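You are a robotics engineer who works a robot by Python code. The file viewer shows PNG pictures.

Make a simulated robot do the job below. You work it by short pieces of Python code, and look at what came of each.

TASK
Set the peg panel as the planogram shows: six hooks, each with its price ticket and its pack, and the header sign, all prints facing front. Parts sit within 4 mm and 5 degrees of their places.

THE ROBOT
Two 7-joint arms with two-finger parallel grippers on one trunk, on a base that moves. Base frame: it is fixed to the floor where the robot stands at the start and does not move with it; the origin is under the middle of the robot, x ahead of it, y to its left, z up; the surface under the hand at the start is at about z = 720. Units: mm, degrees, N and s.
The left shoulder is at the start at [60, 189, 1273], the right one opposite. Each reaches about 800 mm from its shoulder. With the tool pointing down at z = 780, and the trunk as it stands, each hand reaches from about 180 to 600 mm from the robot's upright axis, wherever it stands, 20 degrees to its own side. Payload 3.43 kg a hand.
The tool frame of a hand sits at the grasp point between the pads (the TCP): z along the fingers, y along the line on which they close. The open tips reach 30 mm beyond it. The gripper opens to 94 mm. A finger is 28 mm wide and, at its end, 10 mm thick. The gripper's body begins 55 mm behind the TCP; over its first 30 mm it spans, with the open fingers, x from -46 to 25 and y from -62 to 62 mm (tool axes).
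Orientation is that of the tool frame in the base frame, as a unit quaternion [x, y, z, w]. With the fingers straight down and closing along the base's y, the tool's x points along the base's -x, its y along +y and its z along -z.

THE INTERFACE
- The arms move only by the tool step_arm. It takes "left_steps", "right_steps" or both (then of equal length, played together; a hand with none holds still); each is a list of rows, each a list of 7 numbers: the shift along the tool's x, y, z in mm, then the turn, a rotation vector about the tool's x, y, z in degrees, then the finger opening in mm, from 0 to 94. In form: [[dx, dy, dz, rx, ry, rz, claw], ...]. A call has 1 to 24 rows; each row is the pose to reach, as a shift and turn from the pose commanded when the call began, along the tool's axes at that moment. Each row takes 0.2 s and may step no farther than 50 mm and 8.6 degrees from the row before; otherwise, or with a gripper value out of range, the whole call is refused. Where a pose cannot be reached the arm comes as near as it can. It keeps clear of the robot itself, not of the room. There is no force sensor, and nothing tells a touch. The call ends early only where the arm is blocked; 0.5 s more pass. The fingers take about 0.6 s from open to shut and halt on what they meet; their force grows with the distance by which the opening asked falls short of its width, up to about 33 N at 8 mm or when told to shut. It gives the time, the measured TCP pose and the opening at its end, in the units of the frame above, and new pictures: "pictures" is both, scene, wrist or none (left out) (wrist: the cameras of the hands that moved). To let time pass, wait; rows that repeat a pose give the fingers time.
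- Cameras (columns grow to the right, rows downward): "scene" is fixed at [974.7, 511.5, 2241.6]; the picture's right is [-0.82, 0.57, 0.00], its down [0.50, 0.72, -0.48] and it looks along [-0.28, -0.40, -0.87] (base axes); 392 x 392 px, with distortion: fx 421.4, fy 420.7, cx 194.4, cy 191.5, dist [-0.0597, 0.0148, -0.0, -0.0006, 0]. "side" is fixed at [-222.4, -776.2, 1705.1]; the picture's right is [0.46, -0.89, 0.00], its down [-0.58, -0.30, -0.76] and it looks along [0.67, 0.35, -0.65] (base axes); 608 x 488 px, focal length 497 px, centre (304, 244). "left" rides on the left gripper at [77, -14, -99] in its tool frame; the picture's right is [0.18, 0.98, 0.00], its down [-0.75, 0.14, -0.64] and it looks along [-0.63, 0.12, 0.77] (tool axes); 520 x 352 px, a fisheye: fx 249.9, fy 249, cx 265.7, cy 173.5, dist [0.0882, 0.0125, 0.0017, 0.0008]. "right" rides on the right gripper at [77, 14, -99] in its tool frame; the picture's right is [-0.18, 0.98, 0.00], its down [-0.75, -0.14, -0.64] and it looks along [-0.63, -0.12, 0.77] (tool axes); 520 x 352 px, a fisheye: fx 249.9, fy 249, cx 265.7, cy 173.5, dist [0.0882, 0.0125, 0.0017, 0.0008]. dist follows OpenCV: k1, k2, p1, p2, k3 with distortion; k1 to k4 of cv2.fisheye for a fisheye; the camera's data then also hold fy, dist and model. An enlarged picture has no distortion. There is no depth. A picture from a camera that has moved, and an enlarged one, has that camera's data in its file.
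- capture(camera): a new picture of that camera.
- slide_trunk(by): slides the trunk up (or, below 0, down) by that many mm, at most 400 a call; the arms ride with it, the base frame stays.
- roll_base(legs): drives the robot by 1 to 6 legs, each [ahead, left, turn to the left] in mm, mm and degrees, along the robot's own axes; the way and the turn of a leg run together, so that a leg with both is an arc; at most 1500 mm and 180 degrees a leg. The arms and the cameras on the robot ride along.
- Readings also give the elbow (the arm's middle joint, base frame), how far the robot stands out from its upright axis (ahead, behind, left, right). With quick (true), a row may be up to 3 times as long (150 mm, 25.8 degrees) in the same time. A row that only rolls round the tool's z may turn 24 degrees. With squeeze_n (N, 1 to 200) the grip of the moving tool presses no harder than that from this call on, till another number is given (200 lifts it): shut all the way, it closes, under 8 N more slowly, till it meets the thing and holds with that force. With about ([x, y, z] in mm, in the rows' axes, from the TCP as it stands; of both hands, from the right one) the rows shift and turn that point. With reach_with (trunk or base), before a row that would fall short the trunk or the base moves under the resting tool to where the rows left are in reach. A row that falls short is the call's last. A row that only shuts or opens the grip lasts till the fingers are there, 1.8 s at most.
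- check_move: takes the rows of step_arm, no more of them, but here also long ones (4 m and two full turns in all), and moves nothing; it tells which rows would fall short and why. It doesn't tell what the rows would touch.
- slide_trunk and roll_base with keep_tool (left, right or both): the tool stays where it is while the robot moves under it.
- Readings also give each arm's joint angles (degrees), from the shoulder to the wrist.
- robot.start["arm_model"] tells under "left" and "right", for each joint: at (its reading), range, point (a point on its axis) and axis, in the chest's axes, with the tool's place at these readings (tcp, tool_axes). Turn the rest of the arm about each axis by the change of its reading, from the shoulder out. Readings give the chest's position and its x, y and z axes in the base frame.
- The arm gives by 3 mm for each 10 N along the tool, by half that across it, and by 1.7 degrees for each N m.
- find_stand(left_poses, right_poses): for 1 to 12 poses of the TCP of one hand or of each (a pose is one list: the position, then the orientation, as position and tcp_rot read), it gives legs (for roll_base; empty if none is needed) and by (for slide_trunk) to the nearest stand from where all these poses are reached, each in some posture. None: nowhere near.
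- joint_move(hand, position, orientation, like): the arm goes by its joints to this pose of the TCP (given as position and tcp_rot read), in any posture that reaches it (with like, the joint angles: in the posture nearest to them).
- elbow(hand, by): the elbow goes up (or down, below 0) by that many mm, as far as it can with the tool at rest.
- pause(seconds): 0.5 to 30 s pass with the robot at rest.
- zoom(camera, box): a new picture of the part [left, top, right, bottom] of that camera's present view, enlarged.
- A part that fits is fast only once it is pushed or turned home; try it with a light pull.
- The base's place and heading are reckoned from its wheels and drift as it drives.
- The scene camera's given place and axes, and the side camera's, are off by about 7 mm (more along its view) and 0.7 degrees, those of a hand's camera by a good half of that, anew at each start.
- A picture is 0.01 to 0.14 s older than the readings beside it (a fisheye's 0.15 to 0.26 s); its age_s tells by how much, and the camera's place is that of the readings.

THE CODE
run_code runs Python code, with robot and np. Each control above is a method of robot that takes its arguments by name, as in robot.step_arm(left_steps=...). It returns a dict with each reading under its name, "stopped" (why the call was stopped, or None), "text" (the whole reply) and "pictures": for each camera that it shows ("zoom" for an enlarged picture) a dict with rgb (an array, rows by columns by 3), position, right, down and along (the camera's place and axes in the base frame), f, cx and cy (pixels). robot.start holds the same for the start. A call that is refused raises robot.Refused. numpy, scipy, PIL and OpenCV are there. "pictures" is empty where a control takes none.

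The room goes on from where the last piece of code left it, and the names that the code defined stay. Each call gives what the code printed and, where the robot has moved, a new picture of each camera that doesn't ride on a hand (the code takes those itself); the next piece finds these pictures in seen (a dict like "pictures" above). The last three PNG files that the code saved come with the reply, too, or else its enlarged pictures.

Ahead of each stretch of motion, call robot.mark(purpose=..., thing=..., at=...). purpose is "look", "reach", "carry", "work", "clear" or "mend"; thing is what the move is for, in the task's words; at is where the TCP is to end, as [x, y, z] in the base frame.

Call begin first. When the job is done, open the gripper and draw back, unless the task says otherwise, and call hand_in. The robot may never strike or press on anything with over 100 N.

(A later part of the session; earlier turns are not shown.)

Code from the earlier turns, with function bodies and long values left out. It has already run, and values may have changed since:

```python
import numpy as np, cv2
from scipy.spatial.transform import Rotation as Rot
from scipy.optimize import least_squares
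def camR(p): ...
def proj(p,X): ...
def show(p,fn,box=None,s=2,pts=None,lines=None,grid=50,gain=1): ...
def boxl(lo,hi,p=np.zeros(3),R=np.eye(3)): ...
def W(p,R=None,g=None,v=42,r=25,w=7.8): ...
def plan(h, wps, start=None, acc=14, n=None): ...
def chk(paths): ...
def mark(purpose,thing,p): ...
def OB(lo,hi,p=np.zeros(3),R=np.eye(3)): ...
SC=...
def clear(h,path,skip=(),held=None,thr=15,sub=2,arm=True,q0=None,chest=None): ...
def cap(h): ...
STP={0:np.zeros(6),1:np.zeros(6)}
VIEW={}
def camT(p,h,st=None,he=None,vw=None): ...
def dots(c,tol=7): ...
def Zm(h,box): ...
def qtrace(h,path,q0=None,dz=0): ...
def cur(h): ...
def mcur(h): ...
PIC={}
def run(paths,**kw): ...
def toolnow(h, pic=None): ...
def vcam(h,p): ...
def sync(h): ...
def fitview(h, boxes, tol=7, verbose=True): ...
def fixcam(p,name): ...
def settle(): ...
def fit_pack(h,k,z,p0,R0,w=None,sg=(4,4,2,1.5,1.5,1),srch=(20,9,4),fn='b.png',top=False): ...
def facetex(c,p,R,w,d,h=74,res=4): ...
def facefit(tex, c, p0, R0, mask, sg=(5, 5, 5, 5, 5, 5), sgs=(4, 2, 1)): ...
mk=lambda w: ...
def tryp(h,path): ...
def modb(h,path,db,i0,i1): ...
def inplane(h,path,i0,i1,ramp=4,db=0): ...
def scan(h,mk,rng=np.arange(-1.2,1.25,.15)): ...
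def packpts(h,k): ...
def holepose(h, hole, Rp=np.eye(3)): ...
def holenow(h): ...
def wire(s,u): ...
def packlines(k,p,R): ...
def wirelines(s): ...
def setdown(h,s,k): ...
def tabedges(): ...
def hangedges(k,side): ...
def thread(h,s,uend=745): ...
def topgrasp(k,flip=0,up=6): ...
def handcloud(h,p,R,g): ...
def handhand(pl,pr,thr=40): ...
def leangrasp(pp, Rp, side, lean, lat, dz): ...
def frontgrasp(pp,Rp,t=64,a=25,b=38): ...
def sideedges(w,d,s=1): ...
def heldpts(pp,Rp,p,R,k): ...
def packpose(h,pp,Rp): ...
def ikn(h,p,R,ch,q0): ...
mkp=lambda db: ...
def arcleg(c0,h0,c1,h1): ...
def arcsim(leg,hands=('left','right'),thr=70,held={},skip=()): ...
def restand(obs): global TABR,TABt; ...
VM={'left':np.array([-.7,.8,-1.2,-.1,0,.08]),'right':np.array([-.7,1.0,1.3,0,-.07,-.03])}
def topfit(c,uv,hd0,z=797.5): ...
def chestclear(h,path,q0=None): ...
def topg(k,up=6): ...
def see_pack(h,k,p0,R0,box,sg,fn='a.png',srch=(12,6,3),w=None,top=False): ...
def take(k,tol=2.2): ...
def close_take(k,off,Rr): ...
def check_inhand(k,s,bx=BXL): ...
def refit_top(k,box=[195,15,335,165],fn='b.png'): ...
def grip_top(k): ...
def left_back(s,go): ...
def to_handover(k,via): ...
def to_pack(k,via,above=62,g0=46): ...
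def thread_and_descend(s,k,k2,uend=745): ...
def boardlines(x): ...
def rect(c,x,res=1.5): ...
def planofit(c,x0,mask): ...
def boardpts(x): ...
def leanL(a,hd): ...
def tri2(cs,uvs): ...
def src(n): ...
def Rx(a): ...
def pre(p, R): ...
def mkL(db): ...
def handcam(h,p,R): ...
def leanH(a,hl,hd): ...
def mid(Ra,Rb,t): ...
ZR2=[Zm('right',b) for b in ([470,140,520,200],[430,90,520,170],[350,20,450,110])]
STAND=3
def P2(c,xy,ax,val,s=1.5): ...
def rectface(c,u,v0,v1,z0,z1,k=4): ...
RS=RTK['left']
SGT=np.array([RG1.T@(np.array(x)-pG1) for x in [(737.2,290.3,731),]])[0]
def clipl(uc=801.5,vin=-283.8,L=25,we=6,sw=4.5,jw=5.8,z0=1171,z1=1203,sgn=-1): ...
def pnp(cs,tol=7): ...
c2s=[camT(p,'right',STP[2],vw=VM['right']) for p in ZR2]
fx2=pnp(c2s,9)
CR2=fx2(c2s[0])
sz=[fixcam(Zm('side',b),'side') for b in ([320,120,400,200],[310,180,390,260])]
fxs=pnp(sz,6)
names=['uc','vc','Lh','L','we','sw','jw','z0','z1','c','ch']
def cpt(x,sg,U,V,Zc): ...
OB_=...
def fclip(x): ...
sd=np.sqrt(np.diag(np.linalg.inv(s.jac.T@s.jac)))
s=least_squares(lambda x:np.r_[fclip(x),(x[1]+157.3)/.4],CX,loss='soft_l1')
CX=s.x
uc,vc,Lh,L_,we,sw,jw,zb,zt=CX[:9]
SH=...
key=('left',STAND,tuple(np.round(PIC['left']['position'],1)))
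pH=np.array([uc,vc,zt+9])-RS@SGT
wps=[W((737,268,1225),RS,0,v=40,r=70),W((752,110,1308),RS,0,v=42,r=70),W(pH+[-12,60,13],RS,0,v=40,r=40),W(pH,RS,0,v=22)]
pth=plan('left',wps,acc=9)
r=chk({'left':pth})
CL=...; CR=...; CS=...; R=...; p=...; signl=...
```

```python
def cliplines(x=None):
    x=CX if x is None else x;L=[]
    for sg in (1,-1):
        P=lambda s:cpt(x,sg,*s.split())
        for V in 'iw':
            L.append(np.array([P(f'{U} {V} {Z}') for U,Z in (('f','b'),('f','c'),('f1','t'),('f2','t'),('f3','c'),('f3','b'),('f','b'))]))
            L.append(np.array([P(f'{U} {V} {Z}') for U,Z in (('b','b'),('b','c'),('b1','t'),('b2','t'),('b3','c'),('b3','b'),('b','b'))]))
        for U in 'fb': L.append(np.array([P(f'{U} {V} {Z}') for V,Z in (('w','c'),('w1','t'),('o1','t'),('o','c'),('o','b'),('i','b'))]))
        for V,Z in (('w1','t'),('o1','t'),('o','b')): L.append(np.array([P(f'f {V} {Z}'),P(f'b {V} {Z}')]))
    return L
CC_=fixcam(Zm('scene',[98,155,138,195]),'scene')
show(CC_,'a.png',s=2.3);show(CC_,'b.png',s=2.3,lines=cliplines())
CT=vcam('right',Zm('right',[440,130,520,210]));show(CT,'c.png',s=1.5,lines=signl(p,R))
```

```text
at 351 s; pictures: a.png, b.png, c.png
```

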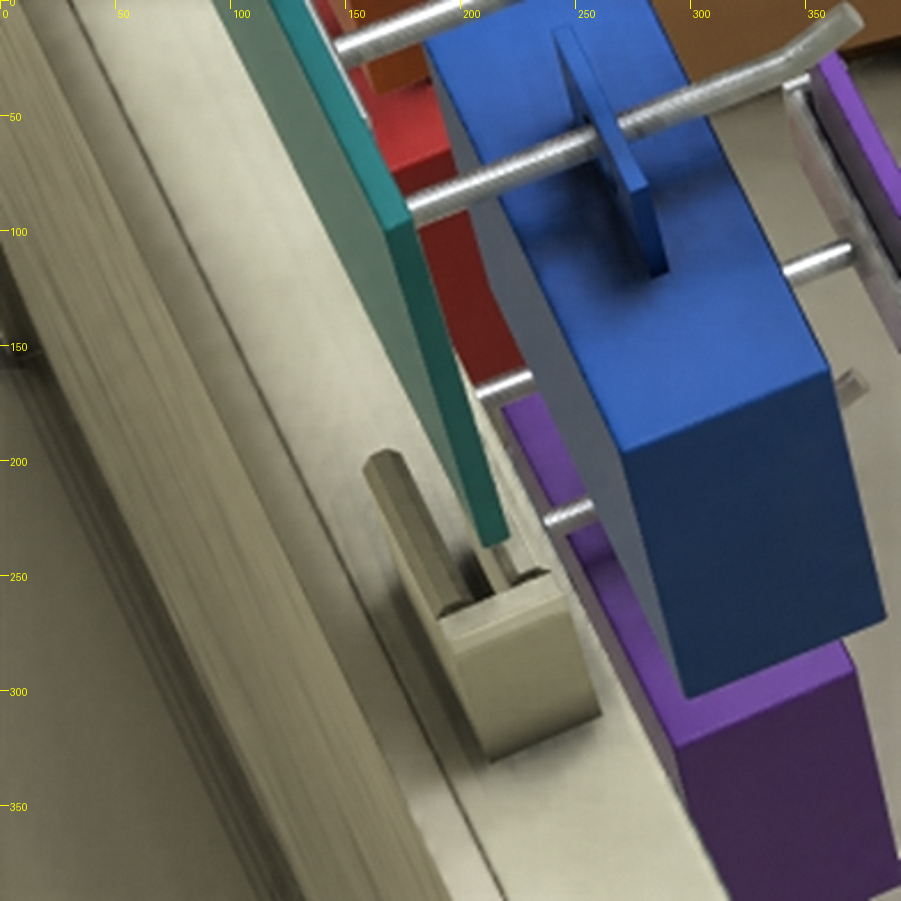

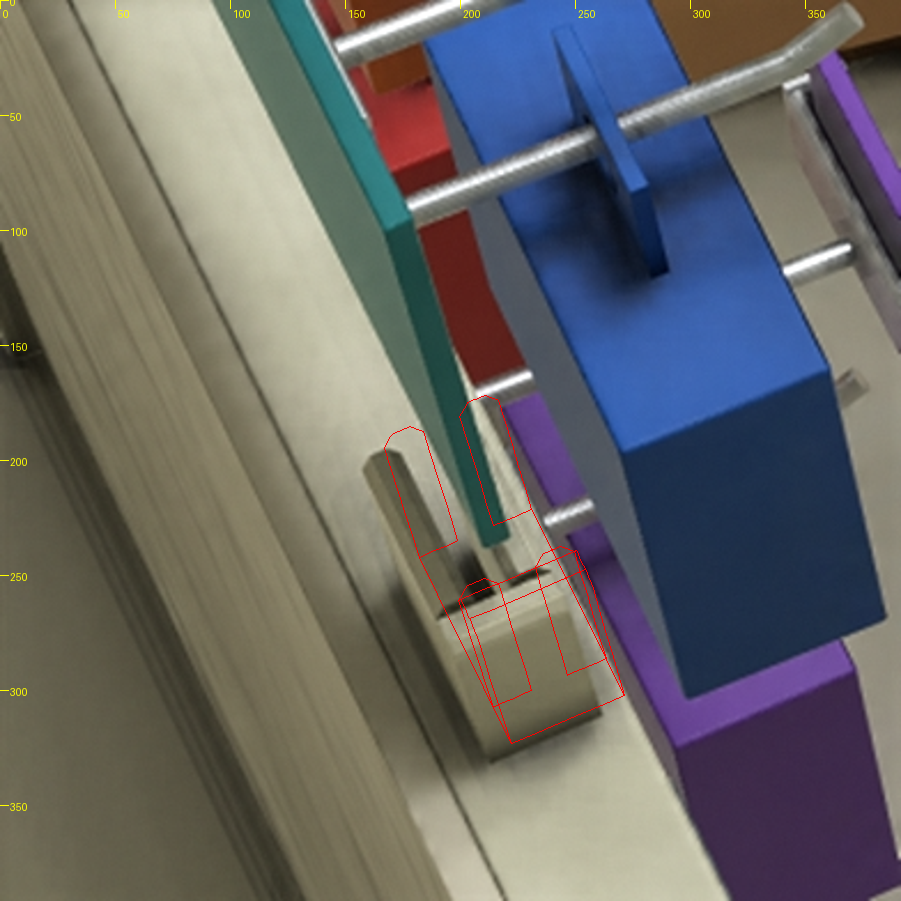

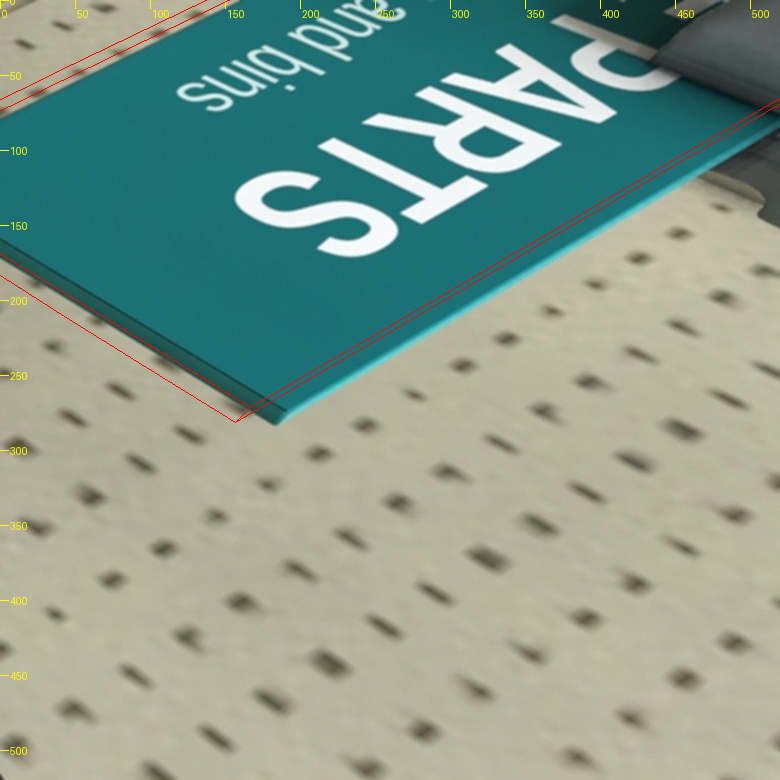

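```python
def signfit(views,x0=None,fixdim=None):
    def spt(x,n):
        a,b,c=n.split();Wd,H,T=x[6:9]
        return np.array([uc,vc,zt])+x[:3]+Rot.from_rotvec(np.radians(x[3:6])).apply([dict(f=-T/2,b=T/2)[a],dict(l=Wd/2,r=-Wd/2)[b],dict(b=0,t=H)[c]])
    grp=sorted({v[0] for v in views})
    def f(x):
        r=[]
        for g,c,s,sg,cp_,sp_ in views:
            k=grp.index(g);X=np.array([cpt(CX,sg,*p[0].split()) for p in cp_]+[spt(x,p[0]) for p in sp_])+x[9+3*k:12+3*k]
            r.append(((proj(c,X)-((np.array([p[1:] for p in cp_+sp_])+.5)/s-.5))/.8).ravel())
        pri=[(x[9+3*k:12+3*k])/(4 if g=='scene' else 1) for k,g in enumerate(grp)]
        return np.concatenate(r+pri+[(x[6:9]-([300,75,3.7] if fixdim is None else fixdim))/(np.array([1.5,1.5,.6]) if fixdim is None else .1),x[3:6]/2])
    s=least_squares(f,np.r_[0,0,10,0,0,0,300,75,3.7,np.zeros(3*len(grp))],loss='soft_l1');x=s.x;sd=np.sqrt(np.diag(np.linalg.inv(s.jac.T@s.jac)))
    print('bottom centre - mouth',np.round(x[:3],2).tolist(),'rot',np.round(x[3:6],2).tolist(),'dims',np.round(x[6:9],2).tolist(),'sd',np.round(sd[:9],2).tolist(),'off',np.round(x[9:],2).tolist(),'rms',round(float(np.sqrt(np.mean(s.fun**2))),2))
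    for e in 'lr': print(e,np.round((spt(x,f'f {e} b')+spt(x,f'b {e} b'))/2-[uc,vc+(Lh if e=='l' else -Lh),zt],2).tolist())
    return x
V1=[('r',CR,1.7,-1,[('f i b',324,218),('f o b',111,317),('b o b',68,431),('f i c',541,336),('f1 i t',555,358),('f2 i t',545,378),('f o c',318,442),('b o c',264,560),('b o1 t',292,567),('f o1 t',346,449)],[('f r b',467,503),('b r b',456,528)]),
('r',CL,1.7,1,[('f i b',270,451),('b i b',192,557),('f o b',402,392),('f i c',496,510),('f1 i t',505,529),('f o1 t',642,455)],[('f l b',696,513)]),
('r',CT,1.5,1,[],[('f r t',287,411),('b r t',276,425)]),
('side',CS,1.5,-1,[('f i b',309,645),('f o b',529,715),('b o b',593,666),('f i c',322,444),('f o c',543,512),('b o c',610,465)],[('f r b',507,388),('b r b',521,378)]),
('scene',CC_,2.3,1,[('f o b',602,715),('b o b',490,763),('b i c',363,469),('b3 i c',402,455)],[('f l b',509,539),('b l b',483,548),('f l t',412,221),('b l t',385,231)])]
SX=signfit(V1)
```

```text
bottom centre - mouth [-2.55, 1.68, 10.52] rot [0.11, -0.15, -0.17] dims [301.79, 74.36, 3.42] sd [0.18, 0.2, 0.14, 0.05, 0.14, 0.06, 0.35, 0.21, 0.15] off [0.37, 0.44, -0.34, 3.34, -1.59, -5.04, 0.37, -0.25, -0.3] rms 0.79
l [-2.09, 1.18, 10.8]
r [-3.0, 2.19, 10.24]
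at 351 s; pictures: none, as the robot has not moved
```

```python
def sgmove(d,rot=(0,0,0)):
    p,R=cur('left');b=p+R@SGT;R2=Rot.from_rotvec(np.radians(rot)).as_matrix()@R;return b+np.array(d)-R2@SGT,R2
p1,R1=sgmove([2.55,-1.68,-8.3],-SX[3:6])
pth=plan('left',[W(p1,R1,0,v=4)],acc=3);print(len(pth))
run({'left':pth});settle()
fitview('right',[[270,45,350,125],[330,45,410,125],[390,30,470,110],[430,25,500,95]])
def sgviews():
    global CR,CL,CS,CC_,CT
    CR=vcam('right',Zm('right',[390,100,450,160]));CL=vcam('right',Zm('right',[480,55,520,95]))
    CS=fxs(fixcam(Zm('side',[335,90,385,130]),'side'));CC_=fixcam(Zm('scene',[98,155,138,195]),'scene');CT=vcam('right',Zm('right',[440,130,520,210]))
sgviews()
show(CR,'a.png',s=1.7);show(CC_,'b.png',s=2.3);show(CS,'c.png',s=1.5)
```

```text
3
left cmd [ 804.3 -157.6 1289.4] | read [-1.  -3.2 -0.3] [0.34, -0.39, -0.21] | cam [-2.3 -3.1  0.9] [0.32, -0.35, -0.24] | grip 3.1 q [-22, 17, 32, 82, 0, 49, -68]
t 351.6 chest [ 354.3 -196.  1416. ]
right dots [28, 32, 37, 19] inl 111 med 0.2 view [0.81, 2.92, 2.0, -0.12, -0.04, 0.06] sd [0.09, 0.05, 0.1] 
   tool [ 694.6 -528.5 1253.4] - cmd [ 0.4 -0.8 -0.7] [0.07, -0.0, -0.0]
at 352 s; pictures: scene, side, a.png, b.png, c.png
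```

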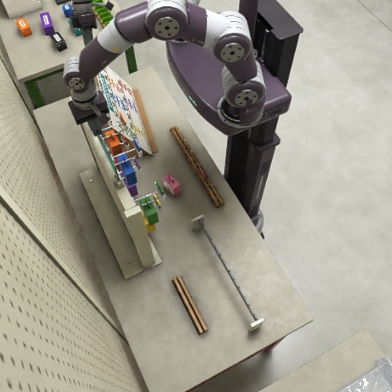

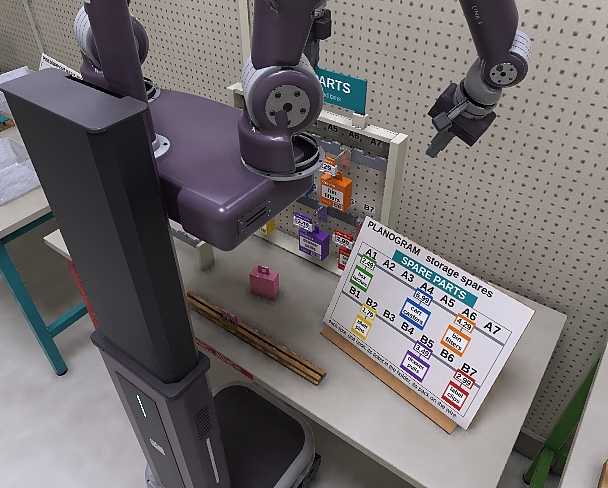

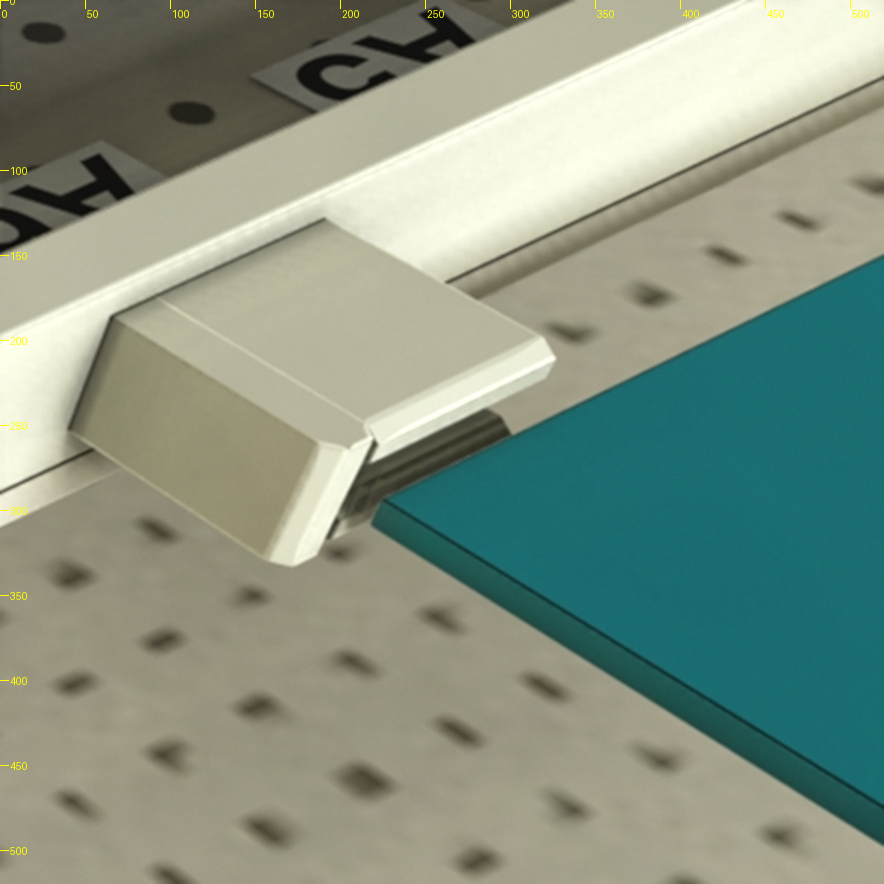

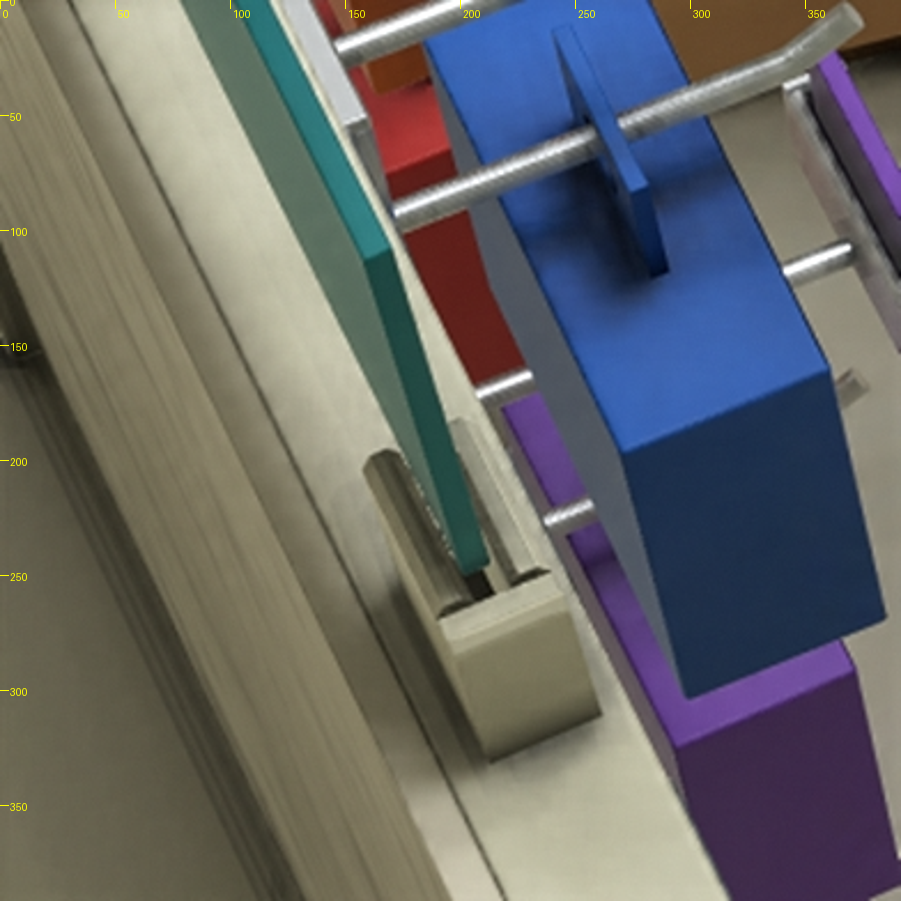

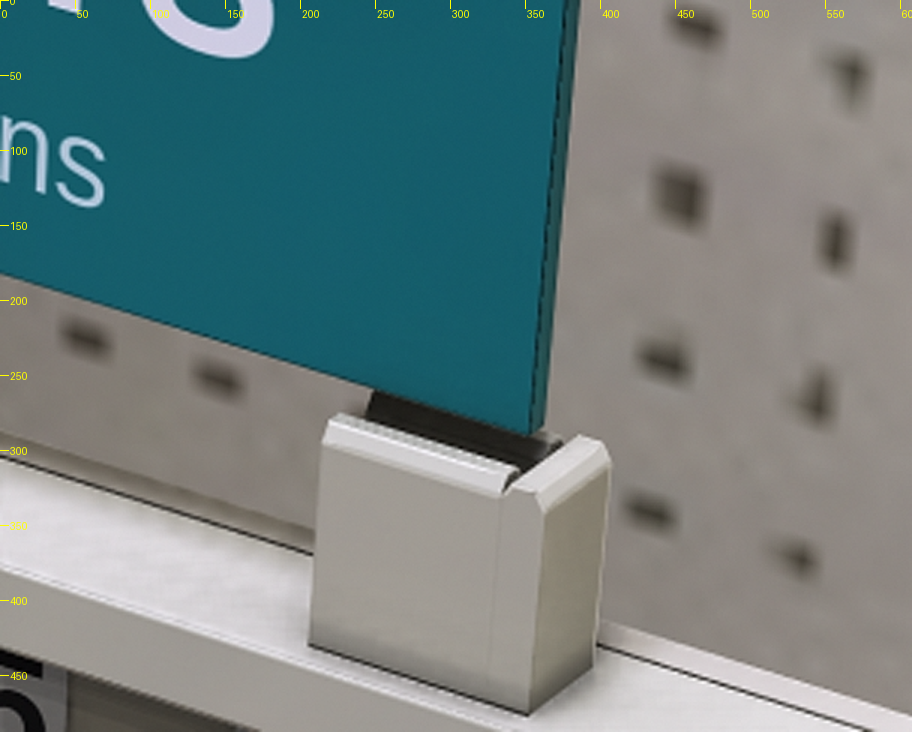

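```python
V2=[('r',CR,1.7,-1,[(n,x+1,y) for n,x,y in V1[0][4]],[('f r b',383,498),('b r b',372,524)]),
('side',CS,1.5,-1,V1[3][4],[('f r b',530,436),('b r b',544,427)]),
('scene',CC_,2.3,1,V1[4][4],[('f l b',489,567),('b l b',463,577),('f l t',391,251),('b l t',364,261)])]
SX2=signfit(V2,fixdim=SX[6:9])
R_=Rot.from_rotvec(np.radians(SX2[3:6])).as_matrix();b_=np.array([uc,vc,zt])+SX2[:3]
ln=boxl((-1.7,-150.9,0),(1.7,150.9,74.4),b_+SX2[9:12],R_)
show(CL,'a.png',s=1.7,lines=ln);show(CT,'b.png',s=1.5,lines=ln)
```

```text
bottom centre - mouth [0.98, -0.06, 3.33] rot [0.16, -0.08, -0.12] dims [301.78, 74.35, 3.42] sd [0.2, 0.28, 0.2, 0.11, 0.18, 0.07, 0.1, 0.1, 0.08] off [-0.45, -0.6, 0.24, 3.36, -0.68, -3.61, 0.37, -0.24, -0.3] rms 0.6
l [1.29, -0.57, 3.77]
r [0.67, 0.45, 2.9]
at 352 s; pictures: a.png, b.png
```

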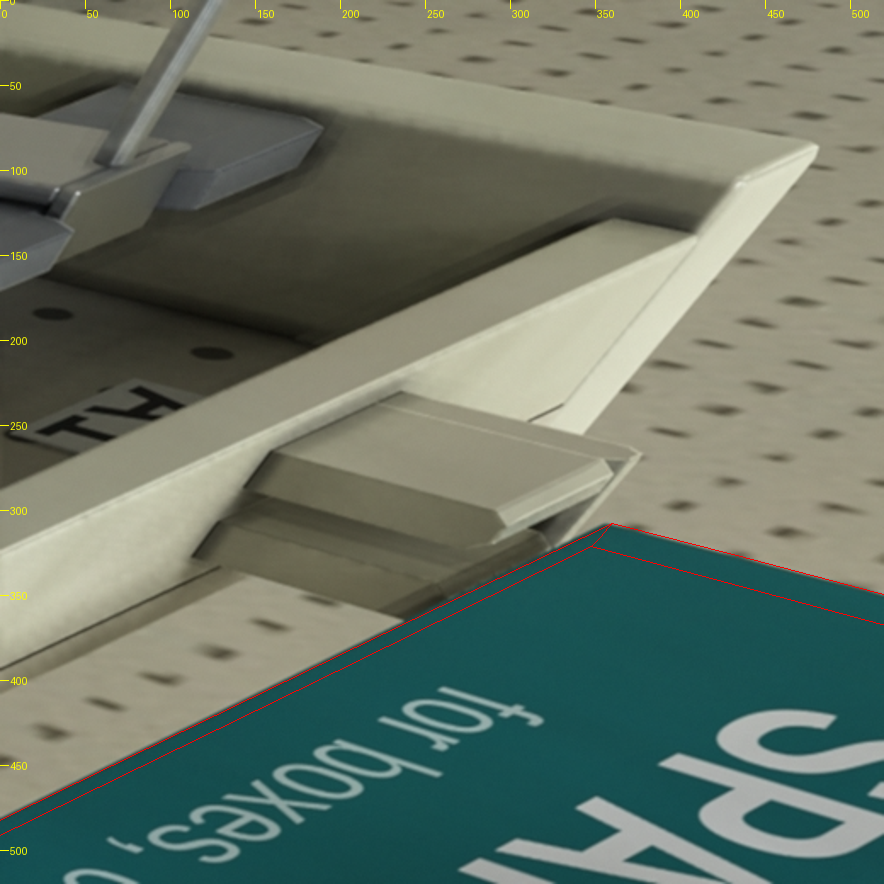

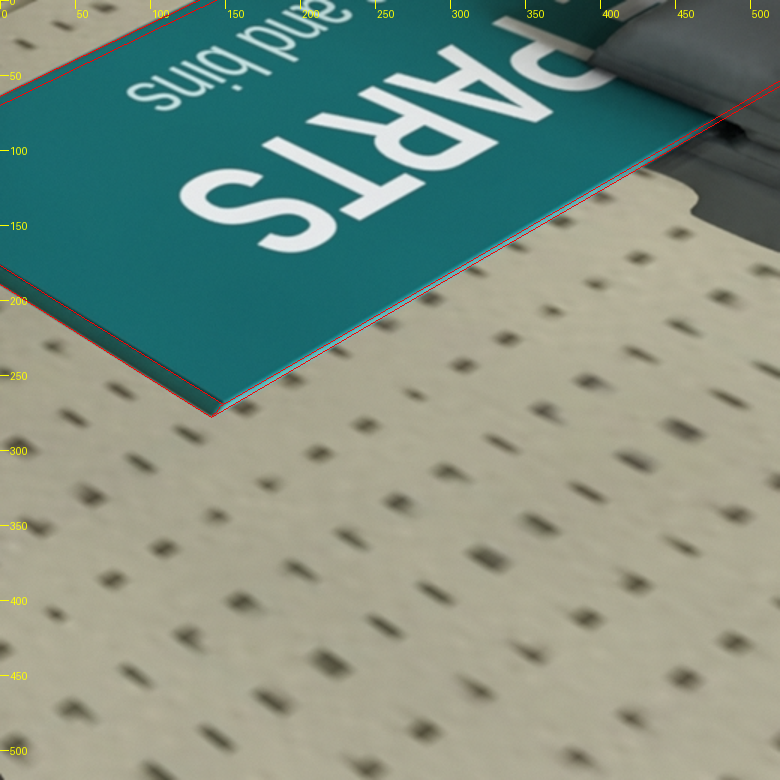

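```python
p1,R1=sgmove([-0.95,0,-2.5],[-0.1,0.05,0.1])
p2=p1+[0,0,-10]
pth=plan('left',[W(p1,R1,0,v=3,r=1),W(p2,R1,0,v=3.5)],acc=3);print(len(pth))
z0_=mcur('left')[0].copy()
run({'left':pth});print(mcur('left')[0]-z0_)
sgviews()
show(CR,'a.png',s=1.4);show(CC_,'b.png',s=2);show(CL,'c.png',s=1.4)
```

```text
5
left cmd [ 803.5 -157.5 1276.9] | read [-2.1 -3.2 -1.9] [0.44, -0.44, -0.31] | cam [-2.2 -3.1 -0.6] [0.46, -0.43, -0.3] | grip 3.1 q [-22, 18, 33, 82, 0, 47, -68]
t 353.4 chest [ 354.4 -196.  1416. ]
[ -0.7   0.5 -13.6]
at 353 s; pictures: scene, side, a.png, b.png, c.png
```

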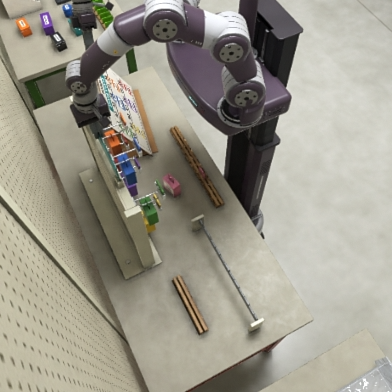

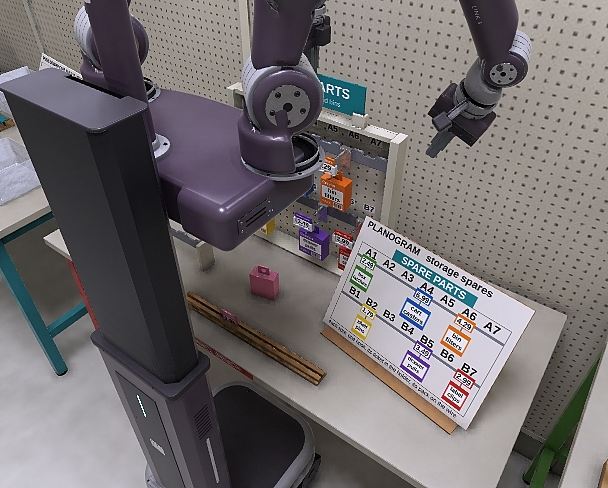

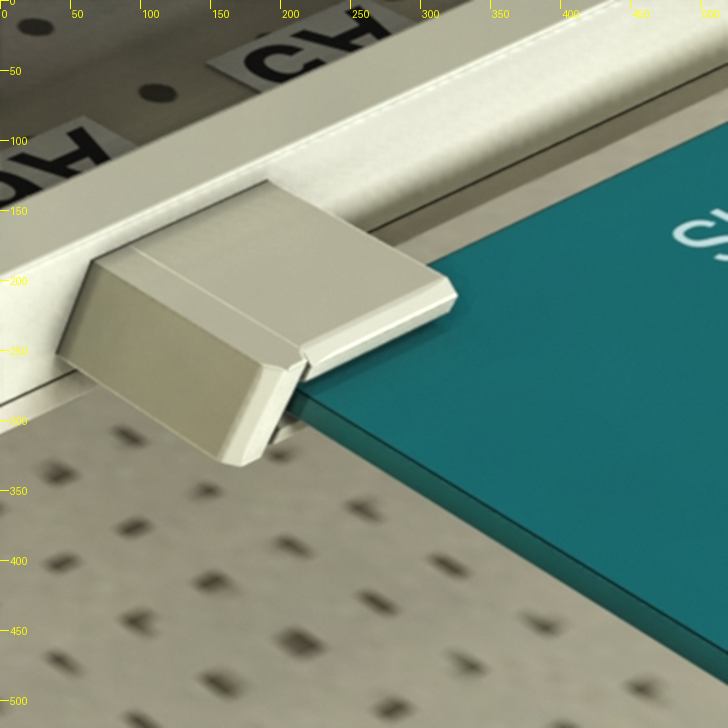

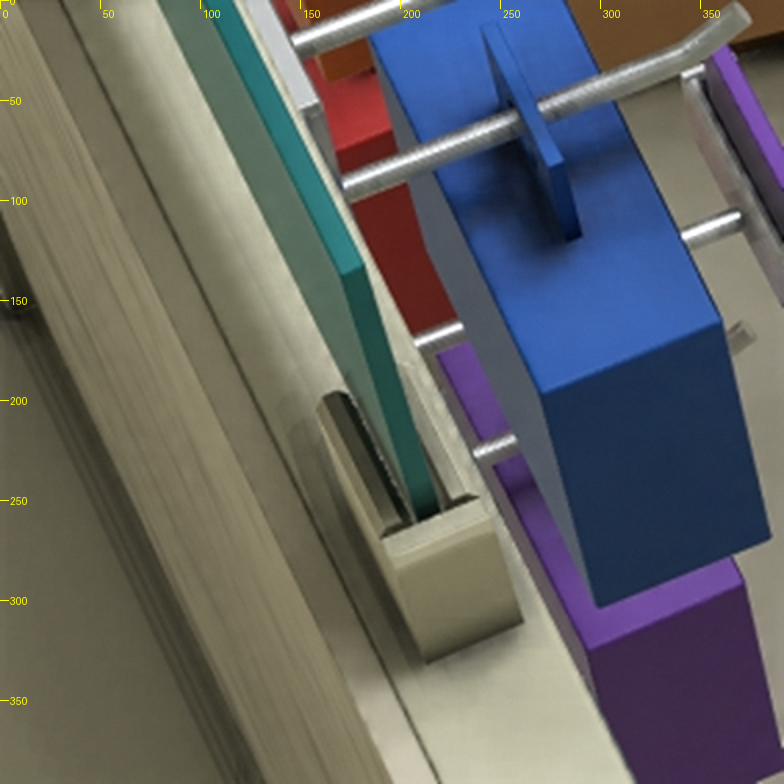

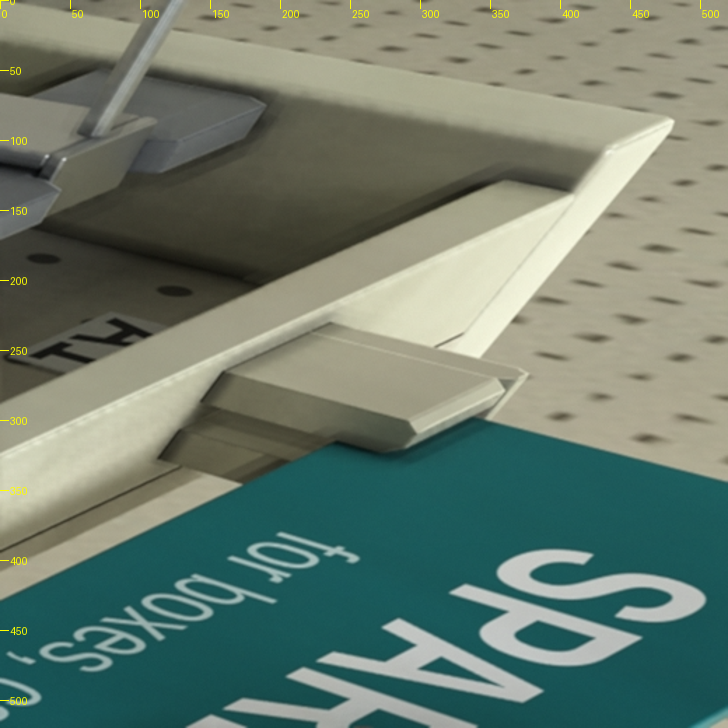

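```python
off=SX2[9:12]
hs=[P2(c,xy,0,uc-1.7+off[0],1.4)-off for c,xy in ((CR,(428,264)),(CR,(727,122)),(CL,(335,442)),(CL,(1,602)))]
print(np.round(hs,1),zb)
gap=np.mean([h[2] for h in hs])-zb;print('gap',gap)
if 15<gap<25:
    p1,R1=sgmove([0,0,-gap-1.0])
    pth=plan('left',[W(p1,R1,0,v=5)],acc=2);print(len(pth))
    z0_=mcur('left')[0].copy()
    run({'left':pth});print(mcur('left')[0]-z0_)
    sgviews()
    show(CR,'a.png',s=1.4);show(CS,'b.png',s=1.4);show(CL,'c.png',s=1.4)
```

```text
[[ 800.3 -275.9 1191.4]
 [ 800.3 -218.3 1191.8]
 [ 800.3  -34.4 1192.9]
 [ 800.3 -125.5 1192.6]] 1173.2976943544625
gap 18.86858638696026
6
left cmd [ 803.5 -157.5 1257. ] | read [-2.  -2.7 -1.6] [0.44, -0.44, -0.31] | cam [-2.1 -2.9 -0.7] [0.34, -0.35, -0.37] | grip 3.1 q [-21, 19, 34, 82, 0, 44, -68]
t 354.9 chest [ 354.3 -195.9 1416. ]
[  0.2   0.5 -19.6]
at 355 s; pictures: scene, side, a.png, b.png, c.png
```

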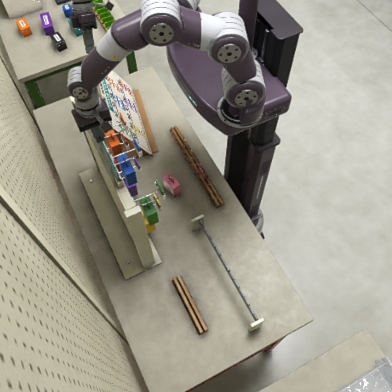

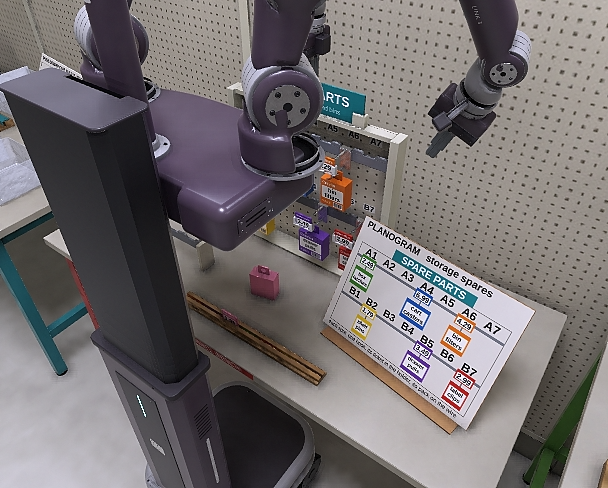

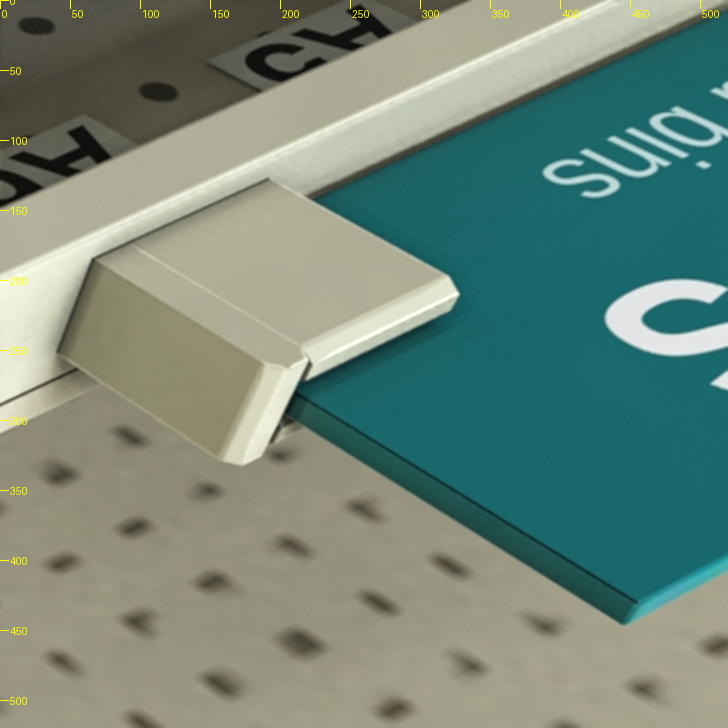

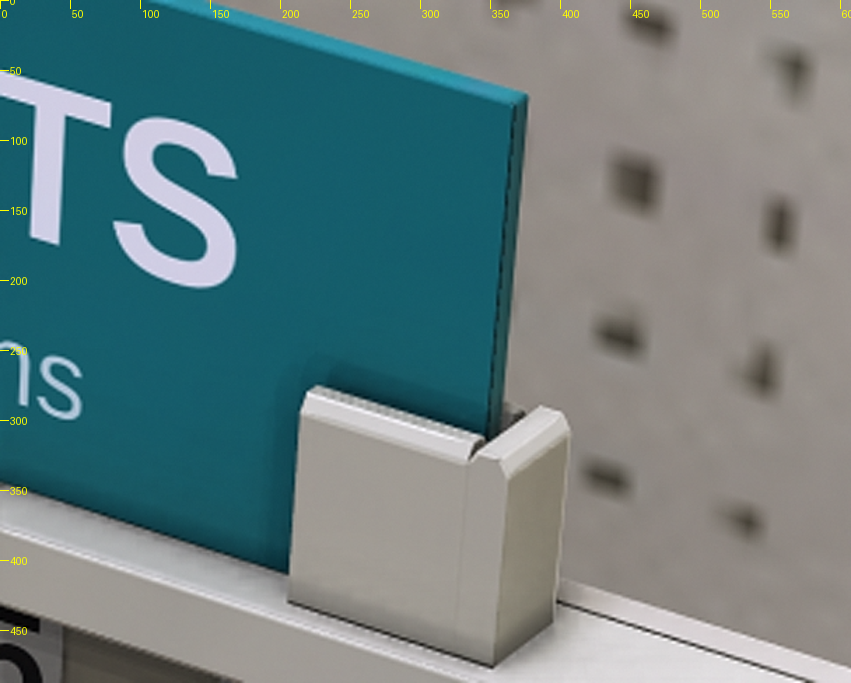

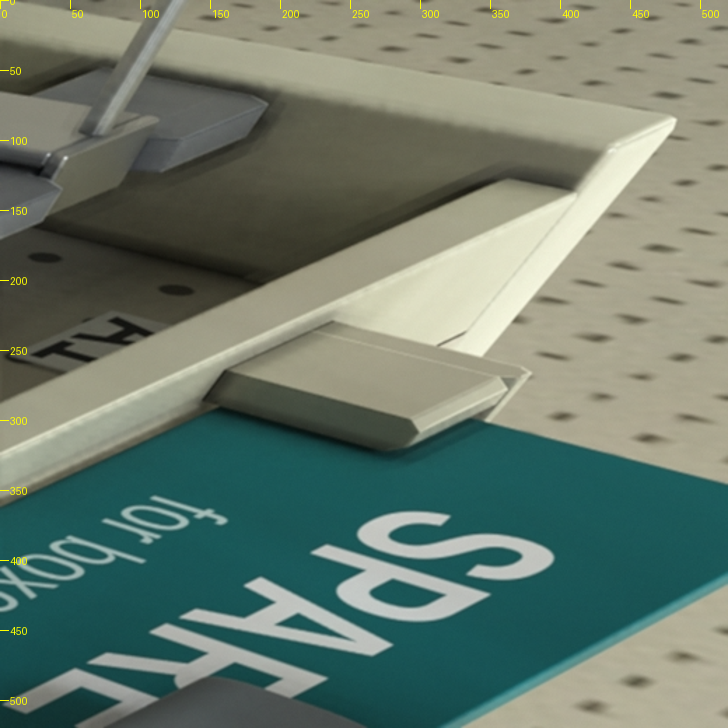

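```python
fitview('right',[[270,45,350,125],[330,45,410,125],[390,30,470,110],[430,25,500,95]])
sgviews()
ln=cliplines()+[np.array([[uc-1.7,vc-Lh,zb],[uc-1.7,vc+Lh,zb]])]
show(CR,'a.png',s=1.6,lines=ln);show(CL,'b.png',s=1.6,lines=ln);show(CS,'c.png',s=1.5,lines=ln)
print(np.round([P2(CS,xy,0,uc-1.7,1.4) for xy in ((288,573),(1,484))],1),zb)
```

```text
right dots [28, 32, 37, 20] inl 112 med 0.19 view [1.35, 3.09, 1.99, -0.13, -0.01, 0.07] sd [0.09, 0.05, 0.1] 
   tool [ 695.  -528.4 1253.3] - cmd [ 0.8 -0.6 -0.7] [0.05, 0.02, 0.0]
[[ 800.3 -279.9 1173.8]
 [ 800.3 -233.7 1173.3]] 1173.2976943544625
at 355 s; pictures: a.png, b.png, c.png
```

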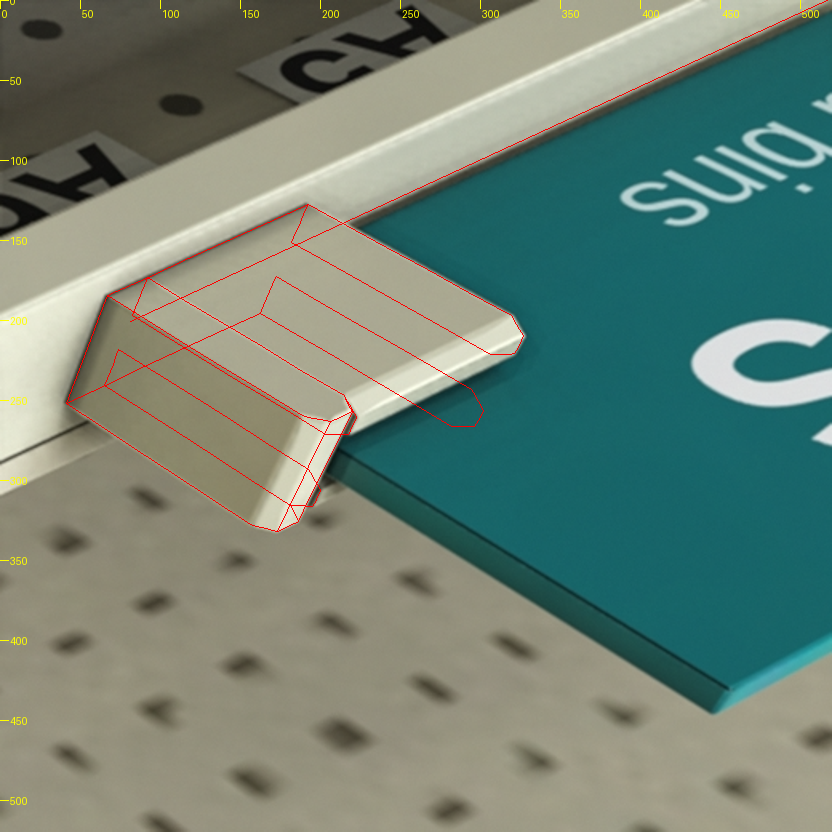

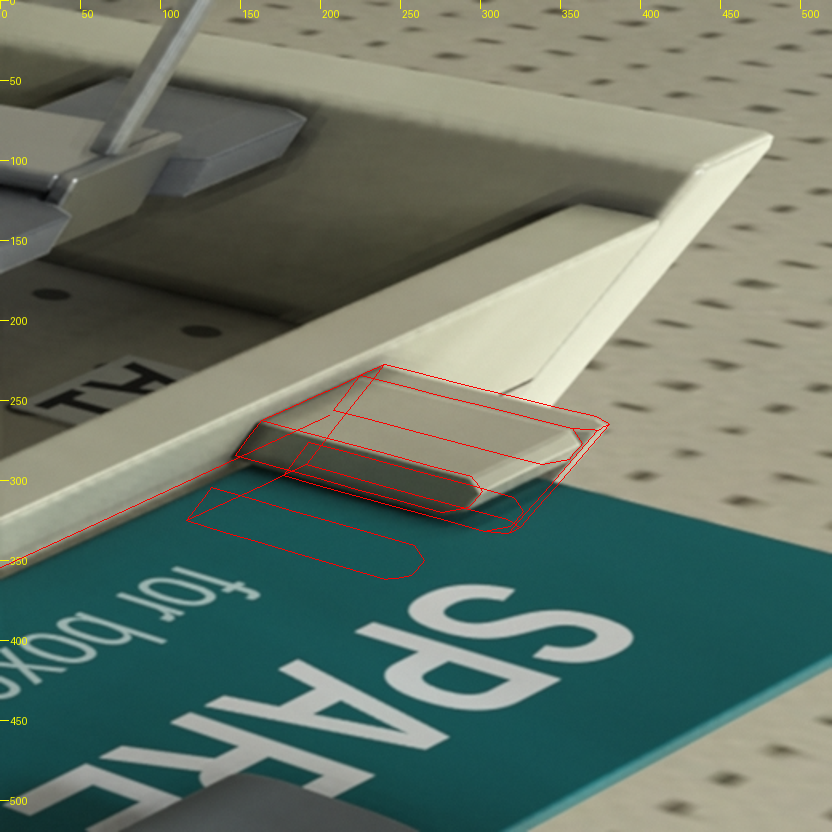

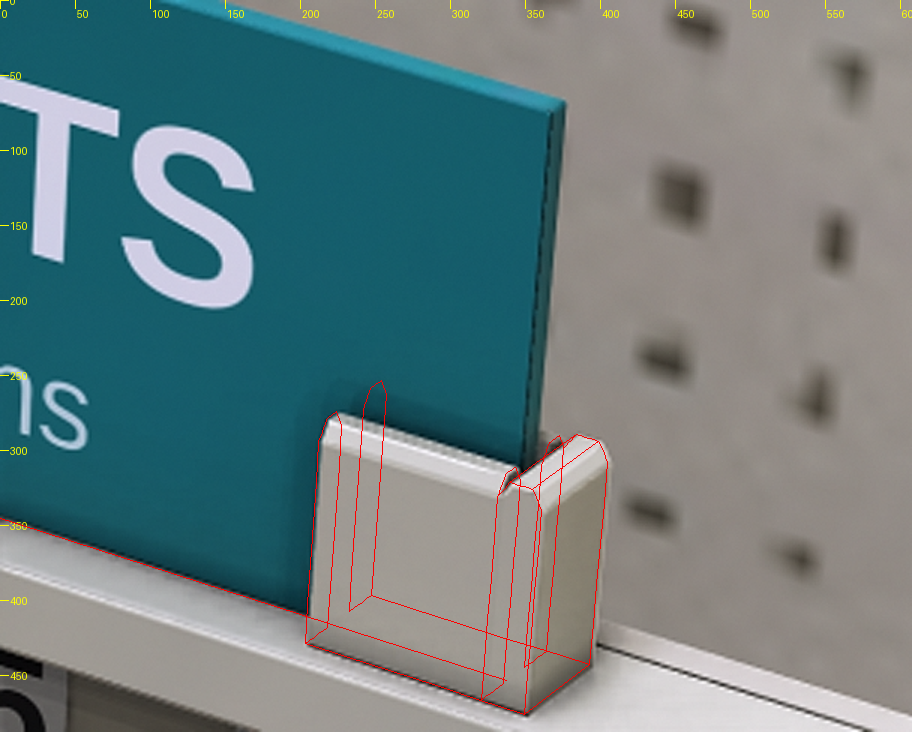

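```python
p1,R1=sgmove([0,0,-3.6])
mark('work','header sign (press home in its clips)',p1)
z0_=mcur('left')[0].copy()
pth=plan('left',[W(p1,R1,0,v=2)],acc=2)
run({'left':pth});print(mcur('left')[0]-z0_)
sgviews()
show(CR,'a.png',s=1.6,lines=ln[-1:]);show(CL,'b.png',s=1.6,lines=ln[-1:])
```

```text
left cmd [ 803.5 -157.5 1253.4] | read [-1.9 -3.2  1.9] [0.36, -0.53, -0.47] | cam [-2.  -3.4  2.8] [0.32, -0.48, -0.4] | grip 3.1 q [-21, 20, 34, 82, 0, 44, -68]
t 355.6 chest [ 352.8 -194.9 1414.9]
[ 0.1 -0.5 -0.1]
at 356 s; pictures: scene, side, a.png, b.png
```

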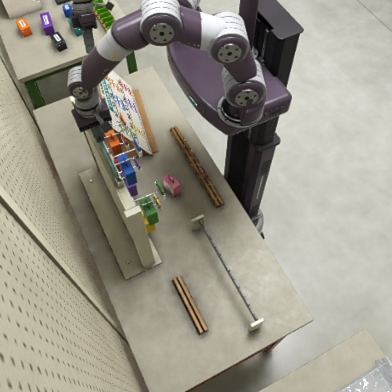

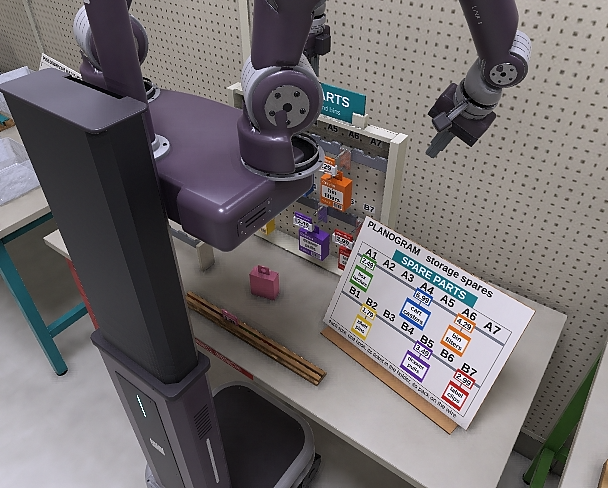

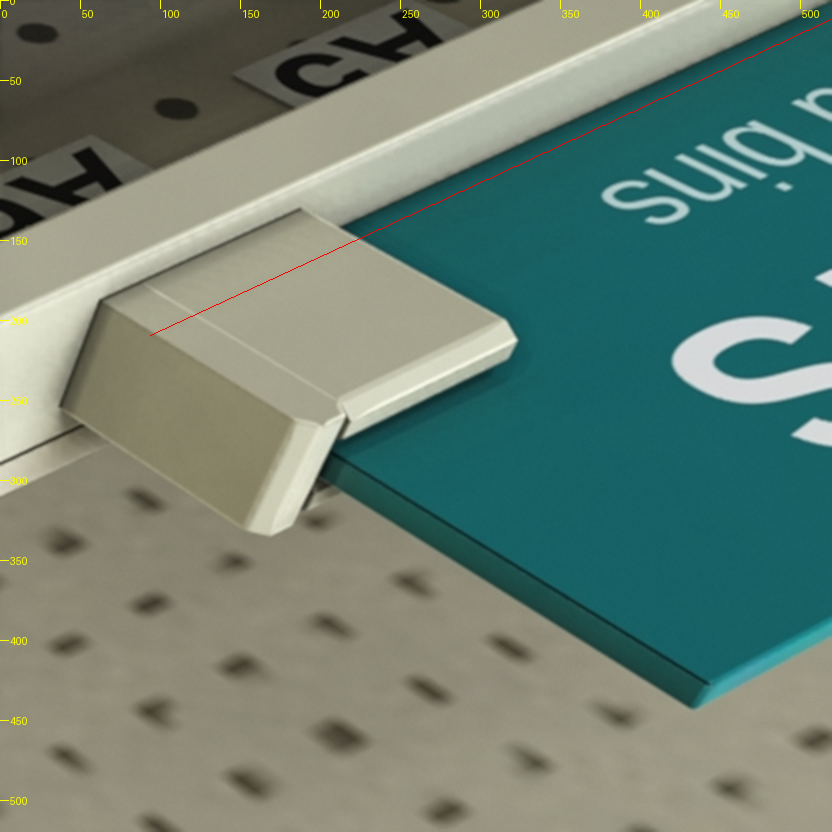

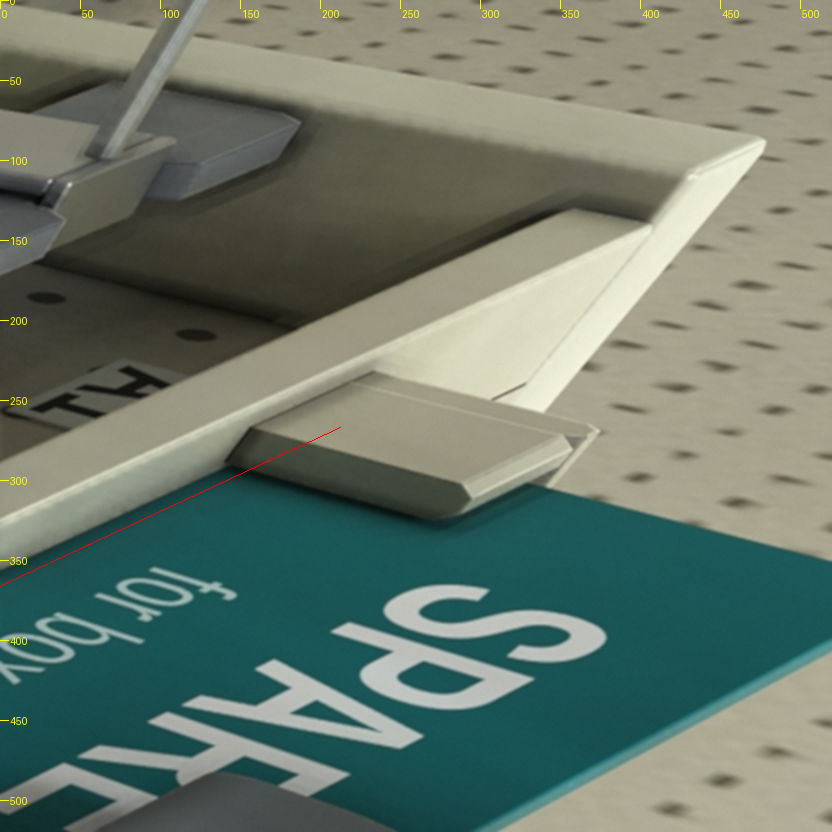

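```python
SC['sign']=[OB((uc-2,vc-151,zb),(uc+2,vc+151,zb+75))]
p,R=cur('left');p=p+[0,0,2.5]
pe=np.array([660,-120,1305.])
pl_=[(p,R,0.),(p,R,30.)]
rest=plan('left',[W(p+[0,0,52],R,36,v=20,r=14),W(pe,R,94,v=36)],start=(p,R,30.),acc=10)
pl_=pl_+rest
pr0,Rr0=cur('right');pre_=pr0+[-50,0,0]
pr_=[(pr0,Rr0,0.)]*2+plan('right',[W(pre_,Rr0,94,v=10)],acc=4,n=len(rest))
print(len(pl_),len(pr_))
clear('left',pl_[1:],thr=25);clear('right',pr_,thr=80);chestclear('left',pl_);chestclear('right',pr_)
r=chk({'left':pl_,'right':pr_})
if 'every row' in r['text']:
    mark('clear','header sign',pe)
    run({'left':pl_,'right':pr_},squeeze_n=200);settle()
    show(cap('right'),'a.png',s=1.7);show(cap('left'),'b.png',s=1.7)
```

```text
12 12
left clear: {('fing', 'sign'): (11.5, 0)} | ik err 0.0 q [-24.0, -12.0, 39.0, 112.0, 1.0, 40.0, -66.0]
right clear: {} | ik err 0.0 q [49.0, 1.0, 46.0, 104.0, 33.0, 47.0, -78.0]
left to chest [259, 259, 260, 265, 271, 266, 242, 213, 186, 167, 155, 151]
right to chest [209, 209, 207, 203, 199, 193, 188, 182, 177, 173, 170, 169]
check: 12 rows; every row is in reach
["left joints allow a turn about the tool's z of: [100.0, -230.0]", "right joints allow a turn about the tool's z of: [250.0, -100.0]"]
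left cmd [ 660. -120. 1305.] | read [-2.4 -4.6 -1.6] [0.49, -0.03, -0.31] | cam [-3.7 -2.7 -1.7] [0.53, -0.13, -0.27] | grip 91.9 q [-26, -10, 38, 115, 0, 38, -64]
right cmd [ 644.3 -527.8 1254. ] | read [ 0.5 -1.9 -1.9] [0.17, -0.02, -0.2] | cam [ 1.1 -3.4 -1.4] [0.22, 0.15, -0.11] | grip 93.6 q [49, 1, 48, 102, 33, 47, -78]
t 358.8 chest [ 354.5 -194.8 1419. ]
at 359 s; pictures: scene, side, a.png, b.png
```

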